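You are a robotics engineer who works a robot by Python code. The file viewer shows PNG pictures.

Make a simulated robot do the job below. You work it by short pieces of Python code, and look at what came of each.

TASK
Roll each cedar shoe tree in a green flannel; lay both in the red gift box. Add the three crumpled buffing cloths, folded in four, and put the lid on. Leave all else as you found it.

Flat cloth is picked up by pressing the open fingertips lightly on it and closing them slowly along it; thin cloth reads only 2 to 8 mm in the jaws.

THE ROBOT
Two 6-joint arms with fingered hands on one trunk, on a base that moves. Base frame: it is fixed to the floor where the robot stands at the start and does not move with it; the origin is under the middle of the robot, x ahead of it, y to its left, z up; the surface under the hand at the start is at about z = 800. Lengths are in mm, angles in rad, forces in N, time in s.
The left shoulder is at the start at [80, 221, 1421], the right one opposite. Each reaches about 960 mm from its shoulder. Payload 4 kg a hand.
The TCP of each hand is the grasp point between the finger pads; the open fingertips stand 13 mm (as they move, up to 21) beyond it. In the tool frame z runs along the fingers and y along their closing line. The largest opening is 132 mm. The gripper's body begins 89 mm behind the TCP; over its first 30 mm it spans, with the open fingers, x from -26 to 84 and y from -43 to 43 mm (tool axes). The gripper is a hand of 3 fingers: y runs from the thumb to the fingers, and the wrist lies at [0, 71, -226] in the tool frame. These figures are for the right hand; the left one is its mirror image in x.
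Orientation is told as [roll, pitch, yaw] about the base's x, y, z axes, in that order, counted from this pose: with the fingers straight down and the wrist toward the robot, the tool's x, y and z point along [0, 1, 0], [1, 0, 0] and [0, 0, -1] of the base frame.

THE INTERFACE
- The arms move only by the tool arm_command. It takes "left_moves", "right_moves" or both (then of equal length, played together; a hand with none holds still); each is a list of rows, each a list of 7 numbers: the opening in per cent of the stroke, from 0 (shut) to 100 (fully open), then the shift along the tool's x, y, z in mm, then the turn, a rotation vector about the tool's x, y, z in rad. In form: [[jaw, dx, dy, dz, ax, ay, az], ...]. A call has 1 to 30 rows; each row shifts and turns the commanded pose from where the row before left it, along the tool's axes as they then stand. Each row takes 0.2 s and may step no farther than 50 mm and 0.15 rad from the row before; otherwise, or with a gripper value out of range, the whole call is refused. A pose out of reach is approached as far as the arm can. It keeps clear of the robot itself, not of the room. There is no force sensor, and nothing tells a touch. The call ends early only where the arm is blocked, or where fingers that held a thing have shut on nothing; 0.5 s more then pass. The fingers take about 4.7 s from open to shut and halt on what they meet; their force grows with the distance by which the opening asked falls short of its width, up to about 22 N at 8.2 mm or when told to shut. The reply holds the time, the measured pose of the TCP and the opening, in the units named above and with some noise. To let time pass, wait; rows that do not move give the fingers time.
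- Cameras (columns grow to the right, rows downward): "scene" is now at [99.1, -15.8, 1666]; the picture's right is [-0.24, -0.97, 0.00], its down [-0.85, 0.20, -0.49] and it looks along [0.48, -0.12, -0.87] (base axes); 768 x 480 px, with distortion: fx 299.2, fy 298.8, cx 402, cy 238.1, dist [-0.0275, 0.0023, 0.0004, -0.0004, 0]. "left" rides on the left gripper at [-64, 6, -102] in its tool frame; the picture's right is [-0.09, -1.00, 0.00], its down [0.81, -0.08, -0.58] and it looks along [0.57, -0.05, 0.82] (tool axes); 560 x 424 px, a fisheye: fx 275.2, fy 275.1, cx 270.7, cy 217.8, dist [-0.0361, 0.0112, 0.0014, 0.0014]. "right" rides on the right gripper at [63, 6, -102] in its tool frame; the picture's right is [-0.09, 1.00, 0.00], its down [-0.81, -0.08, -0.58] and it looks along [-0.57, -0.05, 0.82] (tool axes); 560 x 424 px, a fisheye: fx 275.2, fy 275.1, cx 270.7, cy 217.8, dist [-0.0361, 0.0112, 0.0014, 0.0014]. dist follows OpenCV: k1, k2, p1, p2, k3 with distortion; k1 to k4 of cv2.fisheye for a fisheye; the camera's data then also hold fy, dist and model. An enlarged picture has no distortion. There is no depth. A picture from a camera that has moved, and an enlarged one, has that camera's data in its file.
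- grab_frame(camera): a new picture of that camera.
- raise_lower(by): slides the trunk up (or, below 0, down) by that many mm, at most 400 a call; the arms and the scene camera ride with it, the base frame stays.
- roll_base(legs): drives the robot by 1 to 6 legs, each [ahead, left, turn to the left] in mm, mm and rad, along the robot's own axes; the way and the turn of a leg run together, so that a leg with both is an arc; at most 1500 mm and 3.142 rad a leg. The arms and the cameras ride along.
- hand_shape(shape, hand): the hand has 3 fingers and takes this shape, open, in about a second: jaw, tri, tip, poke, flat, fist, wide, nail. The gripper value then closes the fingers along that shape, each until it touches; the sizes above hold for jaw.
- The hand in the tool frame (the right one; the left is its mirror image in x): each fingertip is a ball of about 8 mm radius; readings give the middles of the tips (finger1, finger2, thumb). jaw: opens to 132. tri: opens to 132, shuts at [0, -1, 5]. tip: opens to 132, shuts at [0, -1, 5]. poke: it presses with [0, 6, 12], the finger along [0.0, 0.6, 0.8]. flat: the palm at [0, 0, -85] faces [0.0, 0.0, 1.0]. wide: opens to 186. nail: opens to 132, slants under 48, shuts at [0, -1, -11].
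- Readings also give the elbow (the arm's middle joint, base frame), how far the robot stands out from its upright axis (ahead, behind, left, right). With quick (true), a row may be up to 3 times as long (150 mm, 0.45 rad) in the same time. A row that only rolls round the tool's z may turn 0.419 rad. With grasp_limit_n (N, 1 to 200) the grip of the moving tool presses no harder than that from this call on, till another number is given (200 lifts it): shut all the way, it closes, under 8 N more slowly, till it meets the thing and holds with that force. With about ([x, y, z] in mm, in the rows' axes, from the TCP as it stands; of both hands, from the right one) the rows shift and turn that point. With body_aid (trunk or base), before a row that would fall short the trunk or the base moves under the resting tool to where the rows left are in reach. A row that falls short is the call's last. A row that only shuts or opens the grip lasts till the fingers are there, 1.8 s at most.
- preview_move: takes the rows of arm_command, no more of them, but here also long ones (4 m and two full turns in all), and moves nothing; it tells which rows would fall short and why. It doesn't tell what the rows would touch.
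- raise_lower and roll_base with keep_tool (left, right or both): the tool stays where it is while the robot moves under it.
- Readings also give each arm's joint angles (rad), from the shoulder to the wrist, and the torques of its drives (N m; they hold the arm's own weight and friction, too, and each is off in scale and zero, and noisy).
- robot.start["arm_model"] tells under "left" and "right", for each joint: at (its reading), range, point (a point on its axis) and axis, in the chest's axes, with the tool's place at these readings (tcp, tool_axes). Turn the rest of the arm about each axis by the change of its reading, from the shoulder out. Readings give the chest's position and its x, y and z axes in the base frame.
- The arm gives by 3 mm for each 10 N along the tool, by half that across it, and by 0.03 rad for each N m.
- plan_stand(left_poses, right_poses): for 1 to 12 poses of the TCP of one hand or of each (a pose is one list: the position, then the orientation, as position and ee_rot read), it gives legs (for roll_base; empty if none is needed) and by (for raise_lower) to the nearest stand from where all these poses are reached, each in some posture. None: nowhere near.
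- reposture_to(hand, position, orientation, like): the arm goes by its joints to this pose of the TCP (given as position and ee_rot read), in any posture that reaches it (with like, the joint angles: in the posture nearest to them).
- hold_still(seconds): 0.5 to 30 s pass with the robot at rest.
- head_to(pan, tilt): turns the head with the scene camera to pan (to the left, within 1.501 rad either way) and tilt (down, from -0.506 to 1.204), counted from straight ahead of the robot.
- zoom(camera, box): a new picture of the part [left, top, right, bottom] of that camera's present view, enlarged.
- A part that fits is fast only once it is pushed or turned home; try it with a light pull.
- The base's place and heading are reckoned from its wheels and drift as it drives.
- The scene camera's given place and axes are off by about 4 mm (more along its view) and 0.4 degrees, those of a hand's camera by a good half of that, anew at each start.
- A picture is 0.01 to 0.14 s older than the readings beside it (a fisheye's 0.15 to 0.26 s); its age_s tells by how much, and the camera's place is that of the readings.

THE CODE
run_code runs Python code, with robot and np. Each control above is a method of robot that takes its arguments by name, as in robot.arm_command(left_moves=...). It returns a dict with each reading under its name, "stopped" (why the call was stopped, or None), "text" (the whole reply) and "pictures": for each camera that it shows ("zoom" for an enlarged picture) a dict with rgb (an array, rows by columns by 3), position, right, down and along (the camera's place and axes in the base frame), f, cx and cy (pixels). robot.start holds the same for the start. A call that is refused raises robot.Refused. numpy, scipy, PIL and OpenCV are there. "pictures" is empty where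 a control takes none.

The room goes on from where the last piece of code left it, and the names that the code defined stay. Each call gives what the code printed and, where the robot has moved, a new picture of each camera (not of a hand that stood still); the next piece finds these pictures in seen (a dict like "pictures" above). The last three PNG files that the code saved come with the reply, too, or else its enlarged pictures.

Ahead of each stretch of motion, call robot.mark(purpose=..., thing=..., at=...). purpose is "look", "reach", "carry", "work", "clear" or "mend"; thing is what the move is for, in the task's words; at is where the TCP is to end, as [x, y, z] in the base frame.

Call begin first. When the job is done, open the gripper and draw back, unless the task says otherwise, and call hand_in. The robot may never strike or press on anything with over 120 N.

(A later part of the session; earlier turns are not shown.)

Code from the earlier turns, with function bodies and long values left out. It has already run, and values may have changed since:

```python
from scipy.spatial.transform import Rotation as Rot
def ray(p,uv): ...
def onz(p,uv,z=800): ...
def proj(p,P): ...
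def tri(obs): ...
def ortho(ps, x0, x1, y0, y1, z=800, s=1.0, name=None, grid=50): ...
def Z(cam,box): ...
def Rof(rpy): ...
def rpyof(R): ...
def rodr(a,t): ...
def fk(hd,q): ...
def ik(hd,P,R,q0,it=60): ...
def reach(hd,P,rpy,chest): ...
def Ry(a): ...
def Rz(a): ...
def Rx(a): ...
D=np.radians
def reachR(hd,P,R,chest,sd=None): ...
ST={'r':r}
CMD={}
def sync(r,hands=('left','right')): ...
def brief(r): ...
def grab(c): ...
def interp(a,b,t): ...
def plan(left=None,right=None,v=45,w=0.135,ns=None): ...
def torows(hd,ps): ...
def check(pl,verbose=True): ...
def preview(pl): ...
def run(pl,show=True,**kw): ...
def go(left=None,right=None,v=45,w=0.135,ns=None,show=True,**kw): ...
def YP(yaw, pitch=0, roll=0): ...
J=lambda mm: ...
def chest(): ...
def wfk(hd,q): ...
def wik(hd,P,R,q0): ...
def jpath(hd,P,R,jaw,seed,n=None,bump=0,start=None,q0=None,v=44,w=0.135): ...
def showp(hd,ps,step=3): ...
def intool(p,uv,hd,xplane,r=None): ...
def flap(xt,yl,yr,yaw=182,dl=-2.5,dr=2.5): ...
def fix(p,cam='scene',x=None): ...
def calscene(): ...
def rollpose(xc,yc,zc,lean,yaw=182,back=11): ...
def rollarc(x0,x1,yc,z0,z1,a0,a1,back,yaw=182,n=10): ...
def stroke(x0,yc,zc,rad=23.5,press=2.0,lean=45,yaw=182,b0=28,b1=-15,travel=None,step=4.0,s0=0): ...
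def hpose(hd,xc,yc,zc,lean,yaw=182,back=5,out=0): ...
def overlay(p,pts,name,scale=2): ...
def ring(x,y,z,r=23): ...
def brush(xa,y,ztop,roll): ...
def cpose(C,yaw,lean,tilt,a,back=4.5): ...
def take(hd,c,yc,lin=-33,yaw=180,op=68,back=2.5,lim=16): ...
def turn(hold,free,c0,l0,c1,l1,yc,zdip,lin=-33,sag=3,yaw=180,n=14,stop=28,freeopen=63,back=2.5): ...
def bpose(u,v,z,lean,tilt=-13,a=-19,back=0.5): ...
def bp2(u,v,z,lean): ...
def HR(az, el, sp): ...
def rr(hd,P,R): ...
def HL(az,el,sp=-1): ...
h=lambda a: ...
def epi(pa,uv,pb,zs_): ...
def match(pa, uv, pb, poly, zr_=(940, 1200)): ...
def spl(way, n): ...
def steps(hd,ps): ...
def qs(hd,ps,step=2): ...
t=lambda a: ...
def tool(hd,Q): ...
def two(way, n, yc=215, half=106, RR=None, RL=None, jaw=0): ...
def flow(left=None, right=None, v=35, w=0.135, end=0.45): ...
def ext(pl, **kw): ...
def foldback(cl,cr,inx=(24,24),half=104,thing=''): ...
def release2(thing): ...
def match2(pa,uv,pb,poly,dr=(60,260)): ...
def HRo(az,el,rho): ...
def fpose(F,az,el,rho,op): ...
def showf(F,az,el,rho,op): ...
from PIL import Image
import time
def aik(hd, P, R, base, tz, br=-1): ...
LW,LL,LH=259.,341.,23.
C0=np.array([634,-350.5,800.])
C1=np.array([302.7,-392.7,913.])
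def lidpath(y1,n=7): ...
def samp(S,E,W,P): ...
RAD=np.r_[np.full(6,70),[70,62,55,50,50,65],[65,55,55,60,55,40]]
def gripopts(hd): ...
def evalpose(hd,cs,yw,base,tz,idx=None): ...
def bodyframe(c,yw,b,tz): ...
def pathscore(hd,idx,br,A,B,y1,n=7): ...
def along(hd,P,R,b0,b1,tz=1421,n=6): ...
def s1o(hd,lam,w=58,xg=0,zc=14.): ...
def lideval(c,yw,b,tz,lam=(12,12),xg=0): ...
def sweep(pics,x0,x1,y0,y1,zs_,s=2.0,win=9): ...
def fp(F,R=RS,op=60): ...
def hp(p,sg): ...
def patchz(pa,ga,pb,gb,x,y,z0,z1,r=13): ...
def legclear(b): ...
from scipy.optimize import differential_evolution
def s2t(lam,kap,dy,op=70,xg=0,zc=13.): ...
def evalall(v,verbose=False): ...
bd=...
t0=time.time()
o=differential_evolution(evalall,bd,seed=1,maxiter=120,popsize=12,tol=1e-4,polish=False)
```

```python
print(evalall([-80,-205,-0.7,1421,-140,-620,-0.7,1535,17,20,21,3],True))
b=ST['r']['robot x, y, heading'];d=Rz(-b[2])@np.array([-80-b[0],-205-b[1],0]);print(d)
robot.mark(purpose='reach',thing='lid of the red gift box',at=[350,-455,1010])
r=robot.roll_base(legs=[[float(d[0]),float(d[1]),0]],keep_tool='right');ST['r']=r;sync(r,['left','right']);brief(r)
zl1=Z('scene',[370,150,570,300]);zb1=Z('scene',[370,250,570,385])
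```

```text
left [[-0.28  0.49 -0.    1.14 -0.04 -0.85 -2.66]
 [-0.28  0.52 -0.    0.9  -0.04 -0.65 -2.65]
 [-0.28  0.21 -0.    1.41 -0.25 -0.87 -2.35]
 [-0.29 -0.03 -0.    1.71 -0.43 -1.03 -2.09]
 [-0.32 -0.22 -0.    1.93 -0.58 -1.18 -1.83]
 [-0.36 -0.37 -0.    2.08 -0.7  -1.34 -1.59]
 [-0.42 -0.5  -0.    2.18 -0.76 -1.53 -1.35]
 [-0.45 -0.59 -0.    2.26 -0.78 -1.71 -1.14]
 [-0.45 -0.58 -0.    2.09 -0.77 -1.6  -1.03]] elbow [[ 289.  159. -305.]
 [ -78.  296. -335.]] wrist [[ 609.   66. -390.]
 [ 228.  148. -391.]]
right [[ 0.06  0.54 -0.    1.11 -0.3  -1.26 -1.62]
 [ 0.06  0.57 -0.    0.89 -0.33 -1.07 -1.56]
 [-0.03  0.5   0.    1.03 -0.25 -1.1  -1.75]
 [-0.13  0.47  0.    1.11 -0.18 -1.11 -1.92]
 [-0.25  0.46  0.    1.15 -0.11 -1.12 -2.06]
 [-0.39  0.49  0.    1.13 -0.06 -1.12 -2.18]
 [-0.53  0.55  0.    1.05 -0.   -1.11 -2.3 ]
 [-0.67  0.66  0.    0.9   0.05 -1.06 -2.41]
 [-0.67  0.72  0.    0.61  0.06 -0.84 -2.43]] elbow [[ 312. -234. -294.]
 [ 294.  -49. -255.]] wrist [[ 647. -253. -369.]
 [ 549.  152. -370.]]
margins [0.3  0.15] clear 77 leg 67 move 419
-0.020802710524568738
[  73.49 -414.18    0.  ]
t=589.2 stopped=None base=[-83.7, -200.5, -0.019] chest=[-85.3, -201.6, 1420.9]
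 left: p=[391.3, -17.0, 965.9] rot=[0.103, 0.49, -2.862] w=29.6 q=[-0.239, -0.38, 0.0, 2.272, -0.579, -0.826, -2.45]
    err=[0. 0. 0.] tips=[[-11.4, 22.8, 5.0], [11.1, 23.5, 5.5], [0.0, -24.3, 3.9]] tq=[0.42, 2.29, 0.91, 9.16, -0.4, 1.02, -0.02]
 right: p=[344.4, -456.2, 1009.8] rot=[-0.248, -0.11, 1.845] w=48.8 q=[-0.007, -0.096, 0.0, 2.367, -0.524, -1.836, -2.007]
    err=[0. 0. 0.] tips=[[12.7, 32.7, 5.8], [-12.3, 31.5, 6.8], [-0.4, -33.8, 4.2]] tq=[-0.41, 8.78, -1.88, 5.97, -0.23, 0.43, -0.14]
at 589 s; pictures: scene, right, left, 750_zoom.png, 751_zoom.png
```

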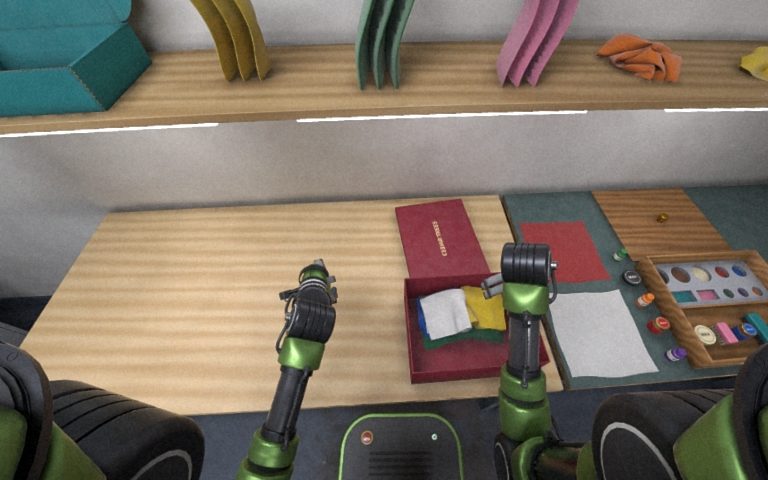

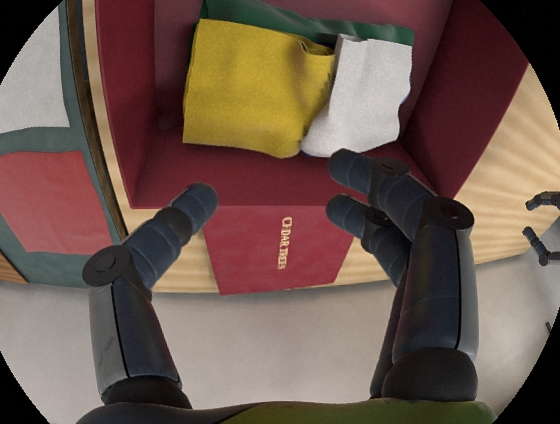

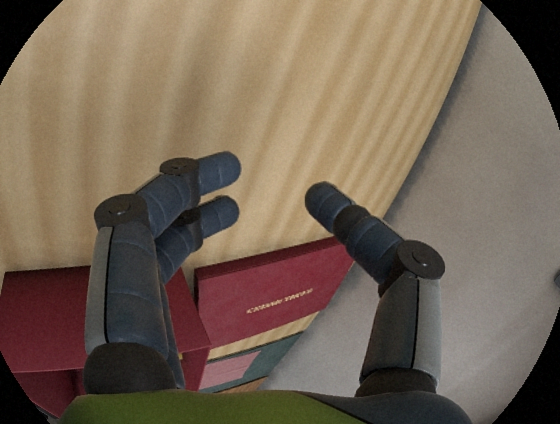

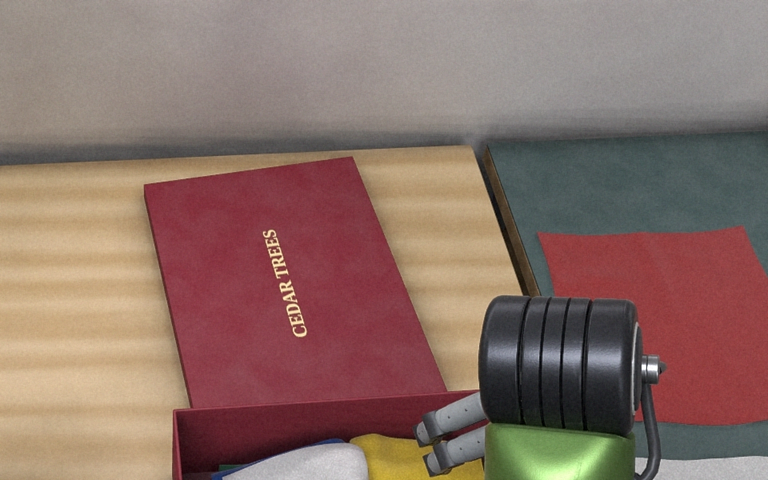

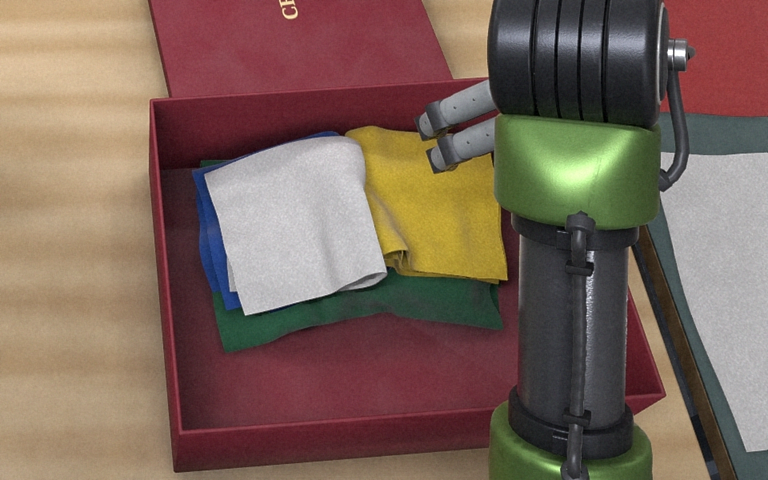

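```python
s1=fix(zl1);sb=fix(zb1)
z=823
FL=onz(s1,(144,185),z);FR=onz(s1,(352.5,156),z);L2=onz(s1,(190,407),z);R2=onz(s1,(446,391),z)
print(FL,FR,np.linalg.norm(FL-FR),np.degrees(np.arctan2(*(FL-L2)[1::-1])),np.degrees(np.arctan2(*(FR-R2)[1::-1])))
bFL,bNL,bNR=[onz(sb,u,933) for u in [(150,99.5),(178,433),(666,396)]];print(bFL,bNL,bNR,np.linalg.norm(bFL-bNL),np.linalg.norm(bNL-bNR),'bottom',onz(sb,(174,472),800))
za=Z('left',[165,235,255,365]);zb=Z('left',[300,215,380,295])
Image.fromarray(np.clip(np.hstack([za['rgb'],zb['rgb']])*1.7,0,255).astype(np.uint8)).save('a.png')
```

```text
[ 777.7  -199.59  823.  ] [ 819.47 -456.49  823.  ] 260.2811757749566 8.241270693179567 8.641649326554814
[ 415.26 -223.38  933.  ] [ 167.74 -234.88  933.  ] [ 183.15 -564.34  933.  ] 247.789697777718 329.8195399103203 bottom [ 166.84 -235.72  800.  ]
at 589 s; pictures: a.png
```

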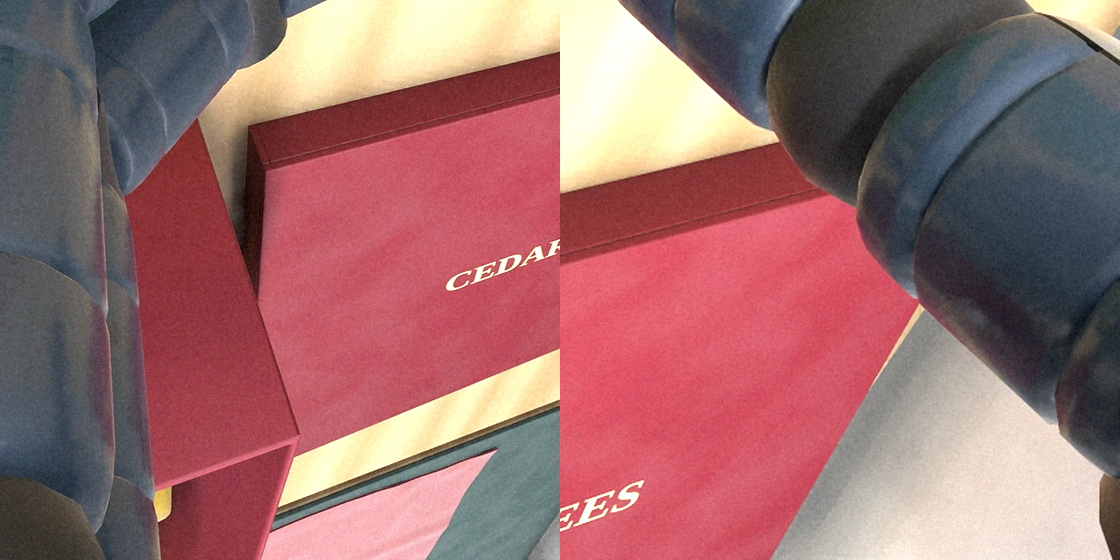

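```python
NLb=onz(za,(249,125),800);print('NL bottom',NLb,[onz(za,(266,170),z).round(1) for z in (820,823,826)],'box corner',onz(za,(299,435),933))
print('left side',onz(za,(559,52),800),onz(zb,(770-560,140),800),onz(zb,(1,192),800))
NL=NLb.copy();NL[2]=823;print(np.linalg.norm(FL-NL),np.degrees(np.arctan2(*(FL-NL)[1::-1])))
YL=8.6;eX=Rz(D(YL))[:,0];eY=Rz(D(YL))[:,1];LW,LL=260.,342.
C0=(FL+FR)/2-eX*LL/2;C0[2]=800;print(C0)
def grip(c,yw,outL=0,outR=0,up=0):
    Rl=Rz(D(yw));pL,RL_=s1o('left',17,zc=15);pR,RR_=s2t(20,21,0,op=80)
    return ((c+Rl@(pL+[0,outL,up]),Rl@RL_,J(99)),(c+Rl@(pR+[0,-outR,up]),Rl@RR_,J(80)))
gL,gR=grip(C0,YL)
for g,tips in ((gL,[(-12,58,5),(12,58,5),(0,-58,4)]),(gR,[(-12,48.5,5),(12,48.5,5),(0,-48.5,4)])):
    print(g[0].round(1),[ (Rz(D(-YL))@(g[0]+g[1]@np.array(t_)-C0)).round(1).tolist() for t_ in tips],'cam',(g[0]+g[1]@np.array([84*(1 if g is gR else -1),6,-100])).round())
hL,hR=grip(C0,YL,16,16,55)
pl=flow(left=[([500,-110,950],YP(192,12,12),J(65)),hL],right=[([480,-450,985],YP(102,-16,-18),J(66)),hR],v=40)
print(check(pl));qs('right',pl['right'],2);qs('left',pl['left'],3)
```

```text
NL bottom [ 443.3  -248.12  800.  ] [array([ 444.9, -251.7,  820. ]), array([ 443.3, -247.8,  823. ]), array([ 441.7, -244. ,  826. ])] box corner [ 415.29 -221.43  933.  ]
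left side [ 583.06 -226.74  800.  ] [ 698.49 -206.84  800.  ] [ 624.64 -219.47  800.  ]
337.89912125445016 8.257980144615853
[ 629.51 -353.61  800.  ]
[ 608.4 -210.   818. ] [[-55.8, 160.8, 8.0], [-58.3, 138.0, 15.0], [58.3, 138.3, 16.0]] cam [ 595. -101.  889.]
[ 642.1 -446.5  833.1] [[11.6, -48.0, 49.3], [-10.8, -45.1, 41.3], [-0.0, -138.0, 13.0]] cam [ 532. -479.  895.]
left 10 rows; least margin 0.29 (9, 6) max dq 0.15 end q [-0.26  0.48  0.    1.14 -0.   -0.85 -2.71] highest joint near shelf 1124
right 10 rows; least margin 0.17 (0, 5) max dq 0.18 end q [ 0.08  0.58  0.    1.05 -0.3  -1.27 -1.59] highest joint near shelf 1183
True
right 0 [ 364. -455. 1009.] [ 0.01 -0.04  0.    2.31 -0.5  -1.84 -1.99] 0.0 wrist [ 297. -431. 1234.]
right 2 [ 429. -450. 1001.] [ 0.04  0.11  0.    2.11 -0.4  -1.81 -1.9 ] 0.0 wrist [ 361. -446. 1227.]
right 4 [ 500. -451.  976.] [ 0.06  0.24  0.    1.84 -0.33 -1.7  -1.8 ] 0.0 wrist [ 429. -459. 1201.]
right 6 [ 566. -455.  939.] [ 0.07  0.37  0.    1.54 -0.3  -1.54 -1.71] 0.0 wrist [ 491. -469. 1163.]
right 8 [ 627. -461.  900.] [ 0.08  0.52  0.    1.18 -0.3  -1.34 -1.62] 0.0 wrist [ 549. -477. 1123.]
right 9 [ 644. -462.  888.] [ 0.08  0.58  0.    1.05 -0.3  -1.27 -1.59] 0.0 wrist [ 565. -480. 1110.]
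left 0 [408. -31. 966.] [-0.24 -0.3   0.    2.23 -0.51 -0.89 -2.5 ] 0.0 wrist [ 246.  -48. 1137.]
left 3 [ 490. -101.  954.] [-0.25  0.04  0.    1.95 -0.28 -1.08 -2.59] 0.0 wrist [ 363.  -84. 1153.]
left 6 [ 557. -156.  914.] [-0.26  0.28  0.    1.55 -0.12 -1.   -2.64] 0.0 wrist [ 458. -112. 1124.]
left 9 [ 606. -194.  873.] [-0.26  0.48  0.    1.14 -0.   -0.85 -2.71] 0.0 wrist [ 526. -132. 1087.]
at 589 s; pictures: none, as the robot has not moved
```

```python
C1=np.array([299.2,-393.9,913.]);LL=338.;C0=(FL+FR)/2-eX*LL/2;C0[2]=800;print(C0)
A_=[-85.3,-201.6,-1.1,1421]
for lL in (4,7,10):
    f=lambda v: evalall(A_+[v[0],v[1],v[2],v[3],lL,v[4],v[5],v[6]])
    o=differential_evolution(f,[(-260,-130),(-720,-450),(-5,30),(1421,1580),(17,30),(5,28),(-20,20)],seed=1,maxiter=60,popsize=10,tol=1e-4,polish=False)
    v=o.x;print(lL,v.round(),round(o.fun,3));evalall(A_+[v[0],v[1],v[2],v[3],lL,v[4],v[5],v[6]],True)
```

```text
[ 631.48 -353.31  800.  ]
4 [-130. -667.    3. 1530.   17.   26.   12.] -0.127
left [[-0.36  0.58 -0.    1.02 -0.29 -0.94 -2.58]
 [-0.36  0.63 -0.    0.76 -0.35 -0.74 -2.5 ]
 [-0.35  0.31 -0.    1.3  -0.43 -1.03 -2.34]
 [-0.34  0.09 -0.    1.62 -0.52 -1.22 -2.18]
 [-0.32 -0.09 -0.    1.85 -0.6  -1.38 -2.01]
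 [-0.31 -0.24 -0.    2.02 -0.67 -1.52 -1.85]
 [-0.27 -0.38 -0.    2.15 -0.7  -1.64 -1.7 ]
 [-0.2  -0.49 -0.    2.25 -0.72 -1.74 -1.58]
 [-0.2  -0.49 -0.    2.1  -0.71 -1.61 -1.47]] elbow [[ 312.  131. -280.]
 [ -62.  248. -349.]] wrist [[ 620.   14. -377.]
 [ 274.  182. -373.]]
right [[ 0.05  0.44 -0.    1.22 -0.34 -1.09 -1.7 ]
 [ 0.05  0.46 -0.    1.01 -0.38 -0.91 -1.62]
 [-0.03  0.4   0.    1.15 -0.27 -0.93 -1.82]
 [-0.13  0.36  0.    1.23 -0.17 -0.94 -2.  ]
 [-0.25  0.36  0.    1.26 -0.08 -0.96 -2.14]
 [-0.38  0.39  0.    1.24 -0.   -0.97 -2.27]
 [-0.52  0.46  0.    1.17  0.07 -0.96 -2.38]
 [-0.66  0.57  0.    1.01  0.14 -0.93 -2.51]
 [-0.66  0.61  0.    0.77  0.17 -0.74 -2.55]] elbow [[ 279. -231. -317.]
 [ 272.  -69. -284.]] wrist [[ 616. -249. -387.]
 [ 533.  133. -383.]]
margins [0.27 0.28] clear 80 leg 56 move 482
7 [-154. -652.   11. 1559.   17.   25.   11.] -0.148
left [[-0.35  0.56 -0.    1.05 -0.23 -0.92 -2.6 ]
 [-0.35  0.6  -0.    0.8  -0.28 -0.72 -2.53]
 [-0.34  0.33 -0.    1.25 -0.39 -0.96 -2.34]
 [-0.35  0.14 -0.    1.53 -0.49 -1.13 -2.16]
 [-0.36 -0.02 -0.    1.73 -0.59 -1.28 -1.98]
 [-0.38 -0.15 -0.    1.88 -0.66 -1.42 -1.8 ]
 [-0.4  -0.26 -0.    1.99 -0.71 -1.57 -1.63]
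 [-0.41 -0.35 -0.    2.08 -0.73 -1.7  -1.46]
 [-0.41 -0.35 -0.    1.91 -0.72 -1.59 -1.36]] elbow [[ 307.  138. -286.]
 [  -7.  257. -365.]] wrist [[ 618.   26. -379.]
 [ 307.  122. -405.]]
right [[ 0.05  0.46 -0.    1.2  -0.35 -1.11 -1.68]
 [ 0.05  0.48 -0.    0.99 -0.39 -0.94 -1.6 ]
 [-0.01  0.43  0.    1.09 -0.29 -0.93 -1.79]
 [-0.09  0.4   0.    1.15 -0.19 -0.93 -1.97]
 [-0.17  0.39  0.    1.17 -0.1  -0.93 -2.12]
 [-0.27  0.41  0.    1.17 -0.01 -0.93 -2.26]
 [-0.38  0.44  0.    1.13  0.06 -0.93 -2.39]
 [-0.49  0.5   0.    1.05  0.14 -0.91 -2.52]
 [-0.49  0.55  0.    0.8   0.17 -0.72 -2.56]] elbow [[ 284. -231. -314.]
 [ 279. -113. -299.]] wrist [[ 621. -246. -385.]
 [ 567.   40. -410.]]
margins [0.3  0.31] clear 76 leg 60 move 503
10 [-139. -652.    4. 1530.   18.   26.    2.] -0.162
left [[-0.33  0.54 -0.    1.08 -0.18 -0.9  -2.61]
 [-0.33  0.58 -0.    0.84 -0.22 -0.7  -2.56]
 [-0.32  0.27 -0.    1.34 -0.35 -0.96 -2.35]
 [-0.32  0.06 -0.    1.65 -0.47 -1.13 -2.15]
 [-0.32 -0.12 -0.    1.87 -0.58 -1.28 -1.95]
 [-0.33 -0.27 -0.    2.03 -0.66 -1.43 -1.77]
 [-0.33 -0.4  -0.    2.16 -0.72 -1.57 -1.59]
 [-0.32 -0.51 -0.    2.25 -0.74 -1.71 -1.42]
 [-0.32 -0.5  -0.    2.09 -0.74 -1.59 -1.32]] elbow [[ 302.  144. -292.]
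 [ -63.  267. -347.]] wrist [[ 616.   37. -382.]
 [ 262.  160. -378.]]
right [[ 0.04  0.5  -0.    1.16 -0.35 -1.2  -1.55]
 [ 0.04  0.53 -0.    0.94 -0.39 -1.02 -1.47]
 [-0.04  0.46  0.    1.08 -0.3  -1.04 -1.66]
 [-0.13  0.42  0.    1.17 -0.22 -1.05 -1.83]
 [-0.25  0.41  0.    1.21 -0.14 -1.06 -1.97]
 [-0.37  0.43  0.    1.2  -0.08 -1.07 -2.09]
 [-0.5   0.49  0.    1.15 -0.02 -1.06 -2.2 ]
 [-0.64  0.58  0.    1.02  0.04 -1.03 -2.31]
 [-0.64  0.62  0.    0.79  0.05 -0.84 -2.32]] elbow [[ 298. -231. -304.]
 [ 277.  -73. -283.]] wrist [[ 634. -246. -378.]
 [ 544.  124. -374.]]
margins [0.3 0.3] clear 77 leg 61 move 473
at 589 s; pictures: none, as the robot has not moved
```

```python
def grip(c,yw,outL=0,outR=0,up=0):
    Rl=Rz(D(yw));pL,RL_=s1o('left',7,zc=14);pR,RR_=s2t(19,25,8,op=80,zc=12)
    return ((c+Rl@(pL+[0,outL,up]),Rl@RL_,J(99)),(c+Rl@(pR+[0,-outR,up]),Rl@RR_,J(80)))
YL=8.4
gL,gR=grip(C0,YL)
for g,tips in ((gL,[(-12,58,5),(12,58,5),(0,-58,4)]),(gR,[(-12,48.5,5),(12,48.5,5),(0,-48.5,4)])):
    print(g[0].round(1),[ (Rz(D(-YL))@(g[0]+g[1]@np.array(t_)-C0)).round(1).tolist() for t_ in tips])
hL,hR=grip(C0,YL,14,14,32)
pl=flow(left=[([515,-125,935],YP(190,10,7),J(70)),hL],right=[([500,-452,975],YP(106,-16,-20),J(68)),hR],v=36)
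assert check(pl)
robot.mark(purpose='reach',thing='lid of the red gift box',at=hR[0].round().tolist())
r=run(pl)
pL_=grab('left');pR_=grab('right')
Image.fromarray(np.hstack([pL_['rgb'],pR_['rgb']])).resize((1680,636),Image.LANCZOS).save('a.png')
```

```text
[ 611.  -210.2  818.2] [[-55.8, 161.7, 11.1], [-58.3, 138.0, 14.0], [58.3, 138.1, 15.0]]
[ 637.3 -446.3  828.4] [[-1.0, -45.1, 42.3], [-22.6, -45.0, 31.7], [-0.0, -138.0, 12.0]]
left 11 rows; least margin 0.34 (0, 3) max dq 0.16 end q [-0.32  0.56  0.    0.97 -0.21 -0.84 -2.63] highest joint near shelf 1126
right 11 rows; least margin 0.18 (0, 5) max dq 0.15 end q [ 0.08  0.48  0.    1.1  -0.33 -1.07 -1.63] highest joint near shelf 1163
t=592.7 stopped=None base=[-83.7, -200.3, -0.019] chest=[-81.6, -202.1, 1420.9]
 left: p=[609.6, -196.6, 850.0] rot=[0.122, 0.012, -3.1] w=100.2 q=[-0.325, 0.541, 0.0, 1.012, -0.209, -0.855, -2.634]
    err=[ 0.66 -0.21 -0.24] tips=[[-11.7, 57.5, 5.4], [11.7, 56.3, 5.8], [0.2, -58.2, 4.4]] tq=[0.36, 16.09, 0.91, 8.89, -0.14, 0.9, -0.03]
 right: p=[639.5, -459.9, 860.1] rot=[-0.477, -0.271, 1.848] w=81.5 q=[0.077, 0.464, 0.0, 1.134, -0.323, -1.087, -1.635]
    err=[ 0.13  0.25 -0.27] tips=[[11.8, 47.9, 5.6], [-11.7, 48.3, 6.7], [0.4, -49.3, 4.2]] tq=[-0.44, 19.71, -2.37, 7.22, -0.15, 0.44, -0.07]
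at 593 s; pictures: scene, right, left, a.png
```

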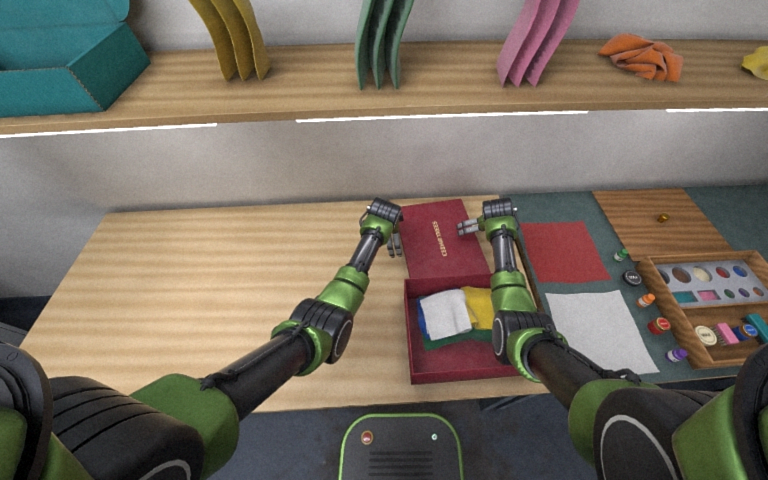

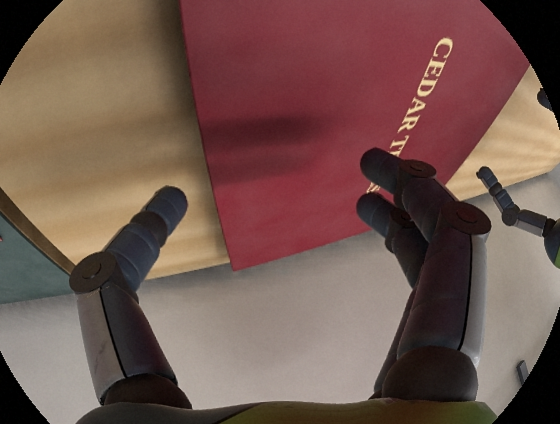

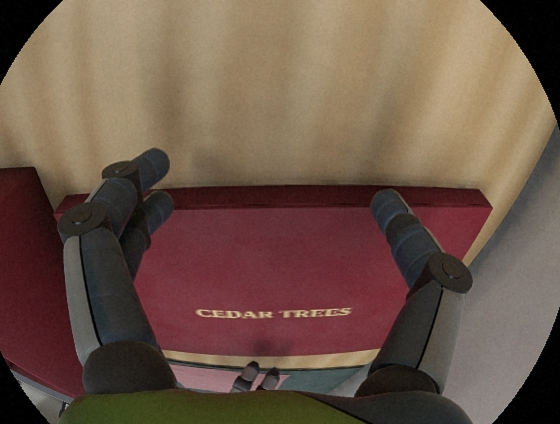

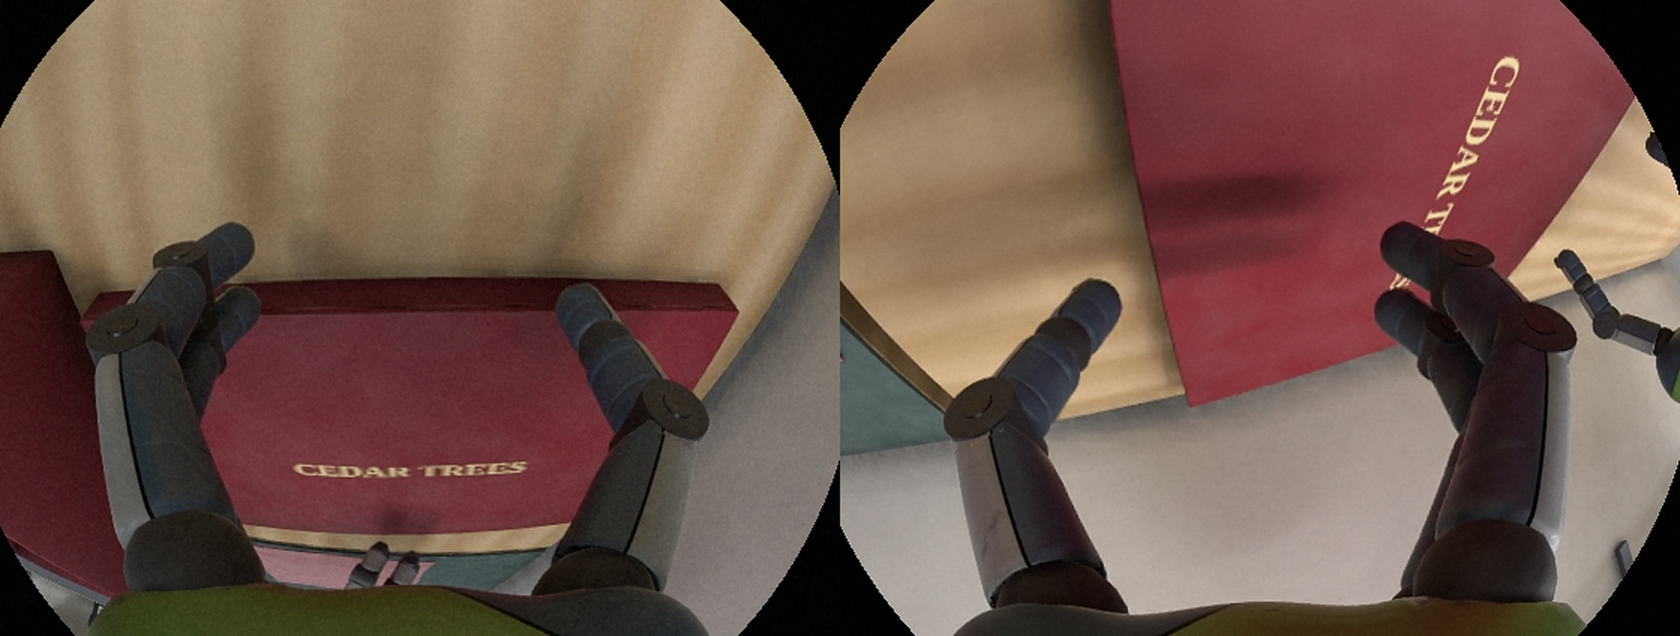

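```python
a=Z('left',[35,170,105,240]);b=Z('left',[450,165,520,235]);c=Z('left',[240,160,310,230]);d=Z('right',[195,225,265,295]);e=Z('right',[150,20,220,90]);f=Z('left',[240,330,310,390])
def tile(ps,name,g=1.6,n=3):
    ims=[np.clip(p['rgb']*g,0,255).astype(np.uint8) for p in ps]
    rows=[np.hstack(ims[i:i+n]) for i in range(0,len(ims),n)];Image.fromarray(np.vstack(rows)).save(name)
tile([a,b,c,d,e,f],'a.png')
```

```text
at 593 s; pictures: a.png
```

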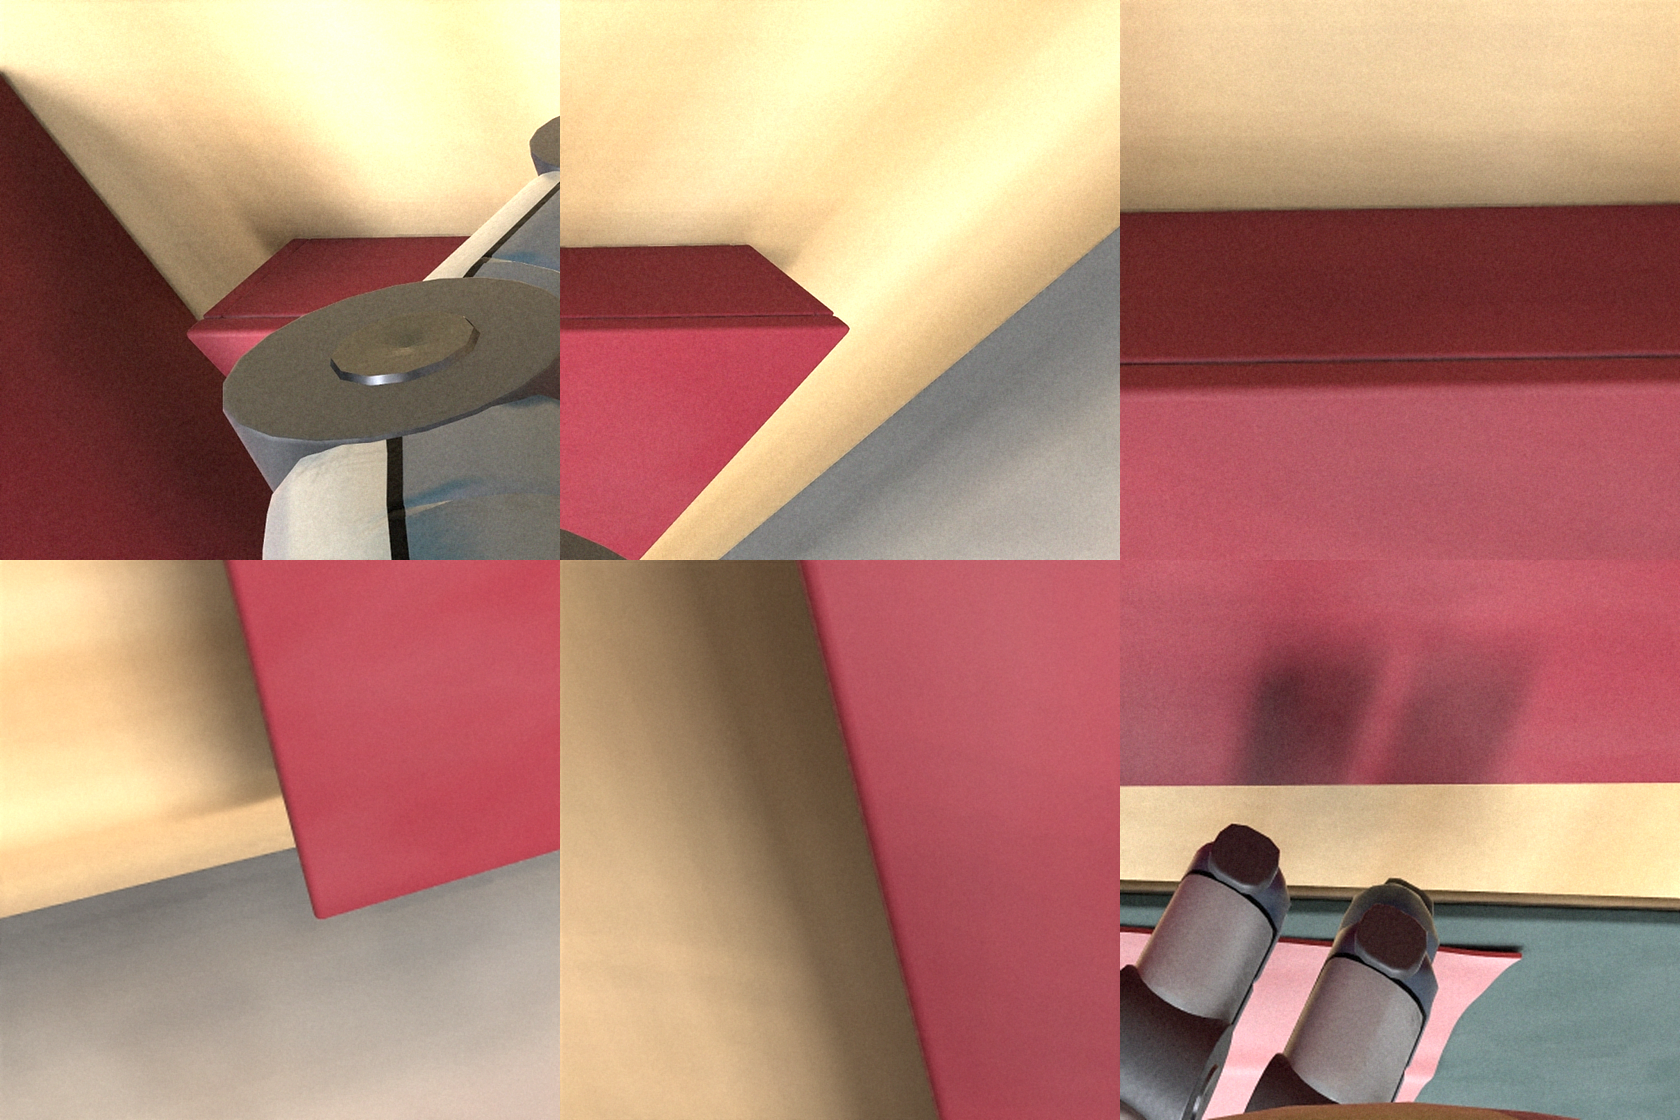

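```python
def lidf(P,c=None,yw=None): return (Rz(D(-(YL if yw is None else yw)))@(P-(C0 if c is None else c))).round(1)
print('bottom near',lidf(onz(a,(296,239),800)),'far',lidf(onz(b,(750-560,244),800)),'mid',lidf(onz(c,(280,208),800)))
for z in (821,822,823,824):
    print(z,'top near',lidf(onz(a,(187,331),z)),'far',lidf(onz(b,(850-560,328),z)),'mid',lidf(onz(c,(280,386),z)),'| right far',lidf(onz(d,(316,919-560),z)),'edge',lidf(onz(e,(799-560,0),z)),lidf(onz(e,(939-560,559),z)),'fromleft',lidf(onz(f,(280,784-560),z)))
print('seam',[lidf(onz(c,(280,361),z)) for z in (819,820,821)])
print('box bottom FL',onz(a,(2,70),800))
```

```text
bottom near [-166.7  130.7    0. ] far [168.2 133.2   0. ] mid [  2.9 132.    0. ]
821 top near [-169.4  129.1   21. ] far [170.7 131.1  21. ] mid [  2.7 130.2  21. ] | right far [ 175.7 -128.6   21. ] edge [ -81.6 -129.7   21. ] [ -46.2 -129.6   21. ] fromleft [   3.1 -128.7   21. ]
822 top near [-168.   129.9   22. ] far [169.4 131.9  22. ] mid [  2.6 131.1  22. ] | right far [ 172.8 -128.6   22. ] edge [ -81.9 -129.7   22. ] [ -46.8 -129.6   22. ] fromleft [   3.1 -125.8   22. ]
823 top near [-166.6  130.8   23. ] far [168.  132.7  23. ] mid [  2.6 131.9  23. ] | right far [ 170.  -128.6   23. ] edge [ -82.2 -129.7   23. ] [ -47.5 -129.6   23. ] fromleft [   3.1 -122.8   23. ]
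824 top near [-165.2  131.6   24. ] far [166.6 133.6  24. ] mid [  2.6 132.8  24. ] | right far [ 167.1 -128.6   24. ] edge [ -82.5 -129.7   24. ] [ -48.1 -129.6   24. ] fromleft [   3.1 -119.9   24. ]
seam [array([  2.7, 131.1,  19. ]), array([  2.7, 131.9,  20. ]), array([  2.7, 132.7,  21. ])]
box bottom FL [ 420.18 -221.69  800.  ]
at 593 s; pictures: none, as the robot has not moved
```

```python
C0=C0-1*eX+1.3*eY;YL=8.6;LW,LL=261.,341.
def grip(c,yw,outL=0,outR=0,up=0,Rl=None):
    Rl=Rz(D(yw)) if Rl is None else Rl;pL,RL_=s1o('left',7,zc=14);pR,RR_=s2t(23,25,8,op=81,zc=12.5)
    return ((c+Rl@(pL+[0,outL,up]),Rl@RL_,J(99)),(c+Rl@(pR+[0,-outR,up]),Rl@RR_,J(80)))
gL,gR=grip(C0,YL);print([lidf(gR[0]+gR[1]@np.array(t_)).tolist() for t_ in [(-12,48.5,6.5),(12,48.5,5.6),(0,-49,4)]])
w=[grip(C0,YL,9,9,12),grip(C0,YL,5,5,1),grip(C0,YL,0,0,0),grip(C0,YL,-2,-2,0)]
robot.mark(purpose='reach',thing='lid of the red gift box',at=gR[0].round().tolist())
tq0={h_:np.array(ST['r'][h_+'_joint torques']) for h_ in ('left','right')}
r=go(left=[x[0] for x in w],right=[x[1] for x in w],ns=[2,2,2,2])
for h_ in tq0: print(h_,(np.array(r[h_+'_joint torques'])-tq0[h_]).round(1))
a=Z('left',[110,130,230,250]);b=Z('left',[340,140,460,260]);d=Z('right',[120,130,280,290]);tile([a,b,d],'a.png',1.5)
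```

```text
[[-0.5, -46.9, 48.1], [-22.4, -46.4, 38.3], [0.0, -138.5, 12.5]]
t=594.8 stopped=None base=[-83.7, -200.3, -0.019] chest=[-81.8, -202.1, 1420.9]
 left: p=[610.4, -210.2, 817.3] rot=[0.122, 0.012, -3.096] w=98.7 q=[-0.347, 0.59, 0.0, 0.833, -0.262, -0.737, -2.555]
    err=[ 0.88  0.46 -0.94] tips=[[-11.7, 57.5, 5.4], [11.7, 56.3, 5.8], [0.4, -59.0, 4.1]] tq=[-1.01, 17.27, 0.94, 9.05, 0.03, 0.98, 0.12]
 right: p=[637.4, -446.0, 832.0] rot=[-0.485, -0.335, 1.852] w=81.9 q=[0.075, 0.476, 0.0, 1.031, -0.272, -1.016, -1.609]
    err=[ 1.11 -1.56 -0.14] tips=[[11.8, 47.9, 5.6], [-11.7, 48.3, 6.7], [-0.1, -50.5, 4.5]] tq=[-1.6, 18.55, -2.53, 5.97, 0.27, 0.24, -0.08]
left [-1.4  1.2  0.   0.2  0.2  0.1  0.2]
right [-1.2 -1.2 -0.2 -1.2  0.4 -0.2 -0. ]
at 595 s; pictures: scene, right, left, a.png
```

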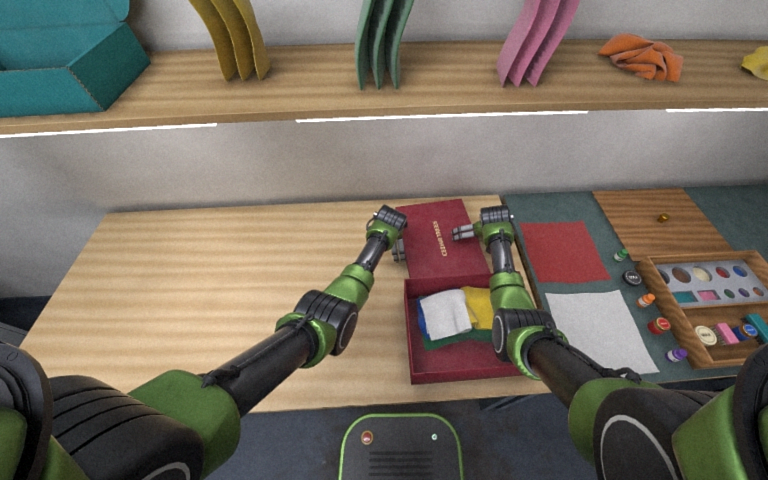

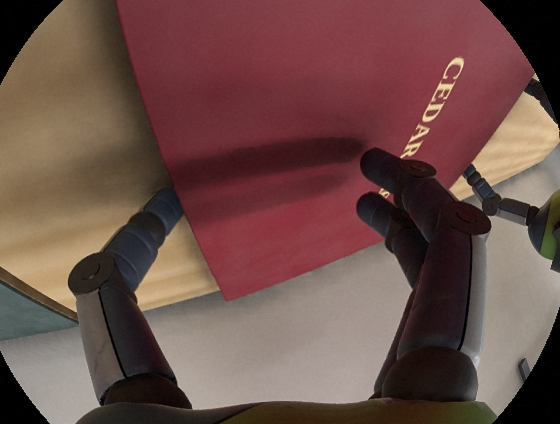

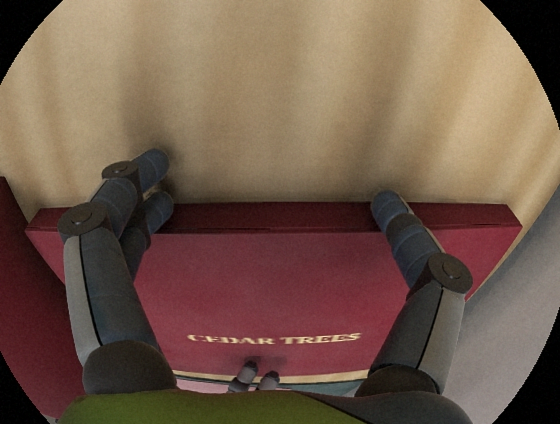

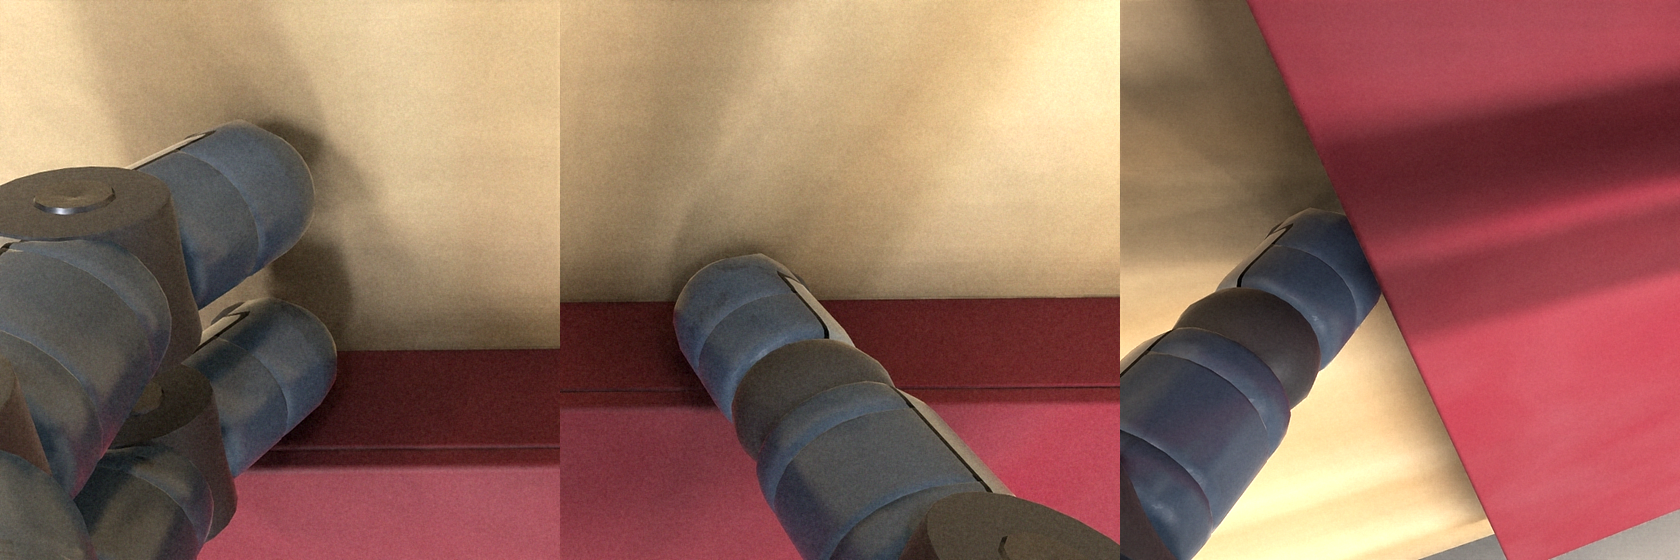

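```python
w=[grip(C0,YL,-4.5,-5,0)]
r=go(left=[x[0] for x in w],right=[x[1] for x in w],ns=[2])
for h_ in tq0: print(h_,(np.array(r[h_+'_joint torques'])-tq0[h_]).round(1))
```

```text
t=595.7 stopped=None base=[-83.7, -200.3, -0.019] chest=[-81.4, -202.2, 1420.9]
 left: p=[611.0, -211.4, 817.5] rot=[0.119, 0.012, -3.093] w=100.6 q=[-0.351, 0.593, 0.0, 0.827, -0.272, -0.737, -2.546]
    err=[ 1.1   1.73 -0.74] tips=[[-11.7, 57.5, 5.4], [12.5, 56.9, 5.4], [0.4, -59.0, 4.1]] tq=[-2.42, 17.06, 0.89, 10.15, 0.78, 1.39, 0.45]
 right: p=[636.2, -443.8, 831.9] rot=[-0.483, -0.335, 1.85] w=81.1 q=[0.072, 0.471, 0.0, 1.04, -0.276, -1.021, -1.606]
    err=[ 0.35 -2.32 -0.24] tips=[[11.8, 47.9, 5.6], [-11.7, 48.3, 6.7], [0.4, -51.0, 4.2]] tq=[-3.0, 18.93, -2.52, 6.22, 0.92, 0.34, -0.08]
left [-2.8  1.  -0.   1.3  0.9  0.5  0.5]
right [-2.6 -0.8 -0.1 -1.   1.1 -0.1 -0. ]
at 596 s; pictures: scene
```

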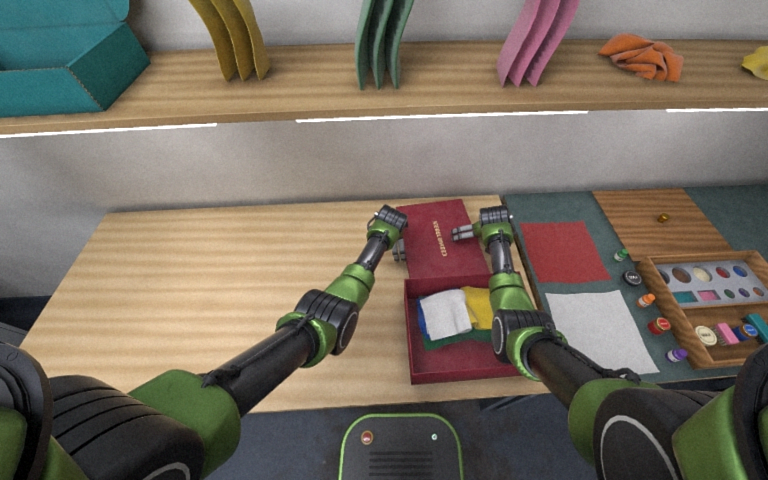

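```python
w=[grip(C0,YL,-8.5,-9.5,0)]
r=go(left=[x[0] for x in w],right=[x[1] for x in w],ns=[2])
for h_ in tq0: print(h_,(np.array(r[h_+'_joint torques'])-tq0[h_]).round(1))
a=Z('left',[110,130,230,250]);b=Z('left',[340,140,460,260]);d=Z('right',[120,130,280,290]);tile([a,b,d],'a.png',1.5)
```

```text
t=596.8 stopped=None base=[-83.7, -200.3, -0.019] chest=[-81.8, -202.0, 1420.9]
 left: p=[611.6, -213.3, 817.5] rot=[0.115, 0.011, -3.088] w=97.5 q=[-0.354, 0.602, 0.0, 0.812, -0.284, -0.735, -2.531]
    err=[ 1.1   3.79 -0.74] tips=[[-11.4, 56.6, 5.8], [12.0, 56.1, 5.8], [0.1, -56.1, 4.0]] tq=[-5.25, 18.69, 0.97, 10.27, 2.03, 2.03, 0.88]
 right: p=[635.9, -441.8, 832.5] rot=[-0.483, -0.328, 1.845] w=84.2 q=[0.065, 0.469, 0.0, 1.045, -0.286, -1.026, -1.593]
    err=[ 0.73 -4.77  0.36] tips=[[11.8, 47.9, 5.6], [-11.7, 48.3, 6.7], [-0.2, -53.4, 3.9]] tq=[-7.91, 17.67, -2.32, 5.61, 2.09, 0.46, 0.02]
left [-5.6  2.6  0.1  1.4  2.2  1.1  0.9]
right [-7.5 -2.   0.1 -1.6  2.2  0.   0.1]
at 597 s; pictures: scene, left, a.png
```

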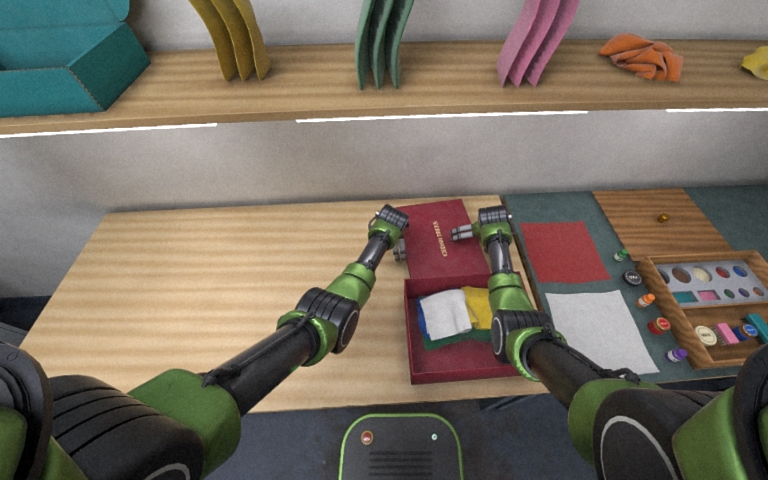

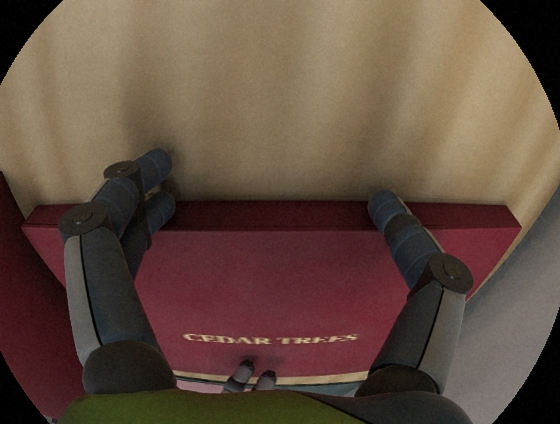

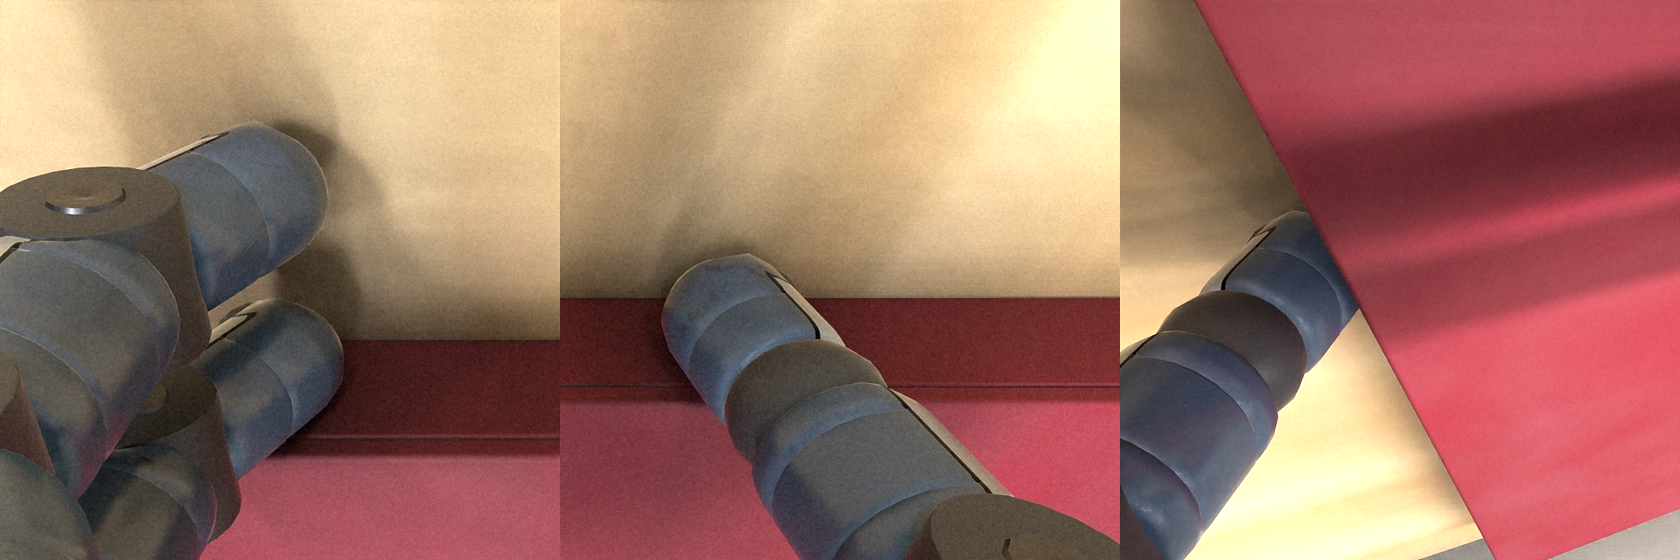

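```python
SQ=(-10.5,-11.5)
w=[grip(C0,YL,*SQ,0),grip(C0,YL,*SQ,8),grip(C0,YL,*SQ,25)]
robot.mark(purpose='carry',thing='lid of the red gift box',at=w[-1][1][0].round().tolist())
r=go(left=[x[0] for x in w],right=[x[1] for x in w],ns=[1,2,2])
for h_ in tq0: print(h_,(np.array(r[h_+'_joint torques'])-tq0[h_]).round(1))
a=Z('left',[110,130,230,250]);b=Z('left',[340,140,460,260]);d=Z('right',[120,130,280,290]);tile([a,b,d],'a.png',1.5)
```

```text
t=598.4 stopped=None base=[-83.7, -200.3, -0.019] chest=[-81.3, -202.2, 1420.9]
 left: p=[610.8, -212.8, 841.2] rot=[0.112, 0.009, -3.087] w=97.9 q=[-0.356, 0.578, 0.0, 0.927, -0.264, -0.826, -2.564]
    err=[ 0.01  6.26 -2.04] tips=[[-11.4, 56.6, 5.8], [12.0, 56.1, 5.8], [0.1, -56.1, 4.0]] tq=[-7.53, 20.29, 0.96, 11.97, 3.45, 2.49, 1.41]
 right: p=[634.9, -441.7, 856.1] rot=[-0.478, -0.325, 1.841] w=82.3 q=[0.063, 0.456, 0.0, 1.14, -0.281, -1.105, -1.613]
    err=[ 0.03 -6.65 -1.04] tips=[[11.8, 47.9, 5.6], [-11.7, 48.3, 6.7], [0.4, -50.8, 3.9]] tq=[-11.66, 19.44, -2.06, 6.44, 3.45, 0.36, -0.03]
left [-7.9  4.2  0.   3.1  3.6  1.6  1.4]
right [-11.2  -0.3   0.3  -0.8   3.6  -0.1   0. ]
at 598 s; pictures: scene, right, left, a.png
```

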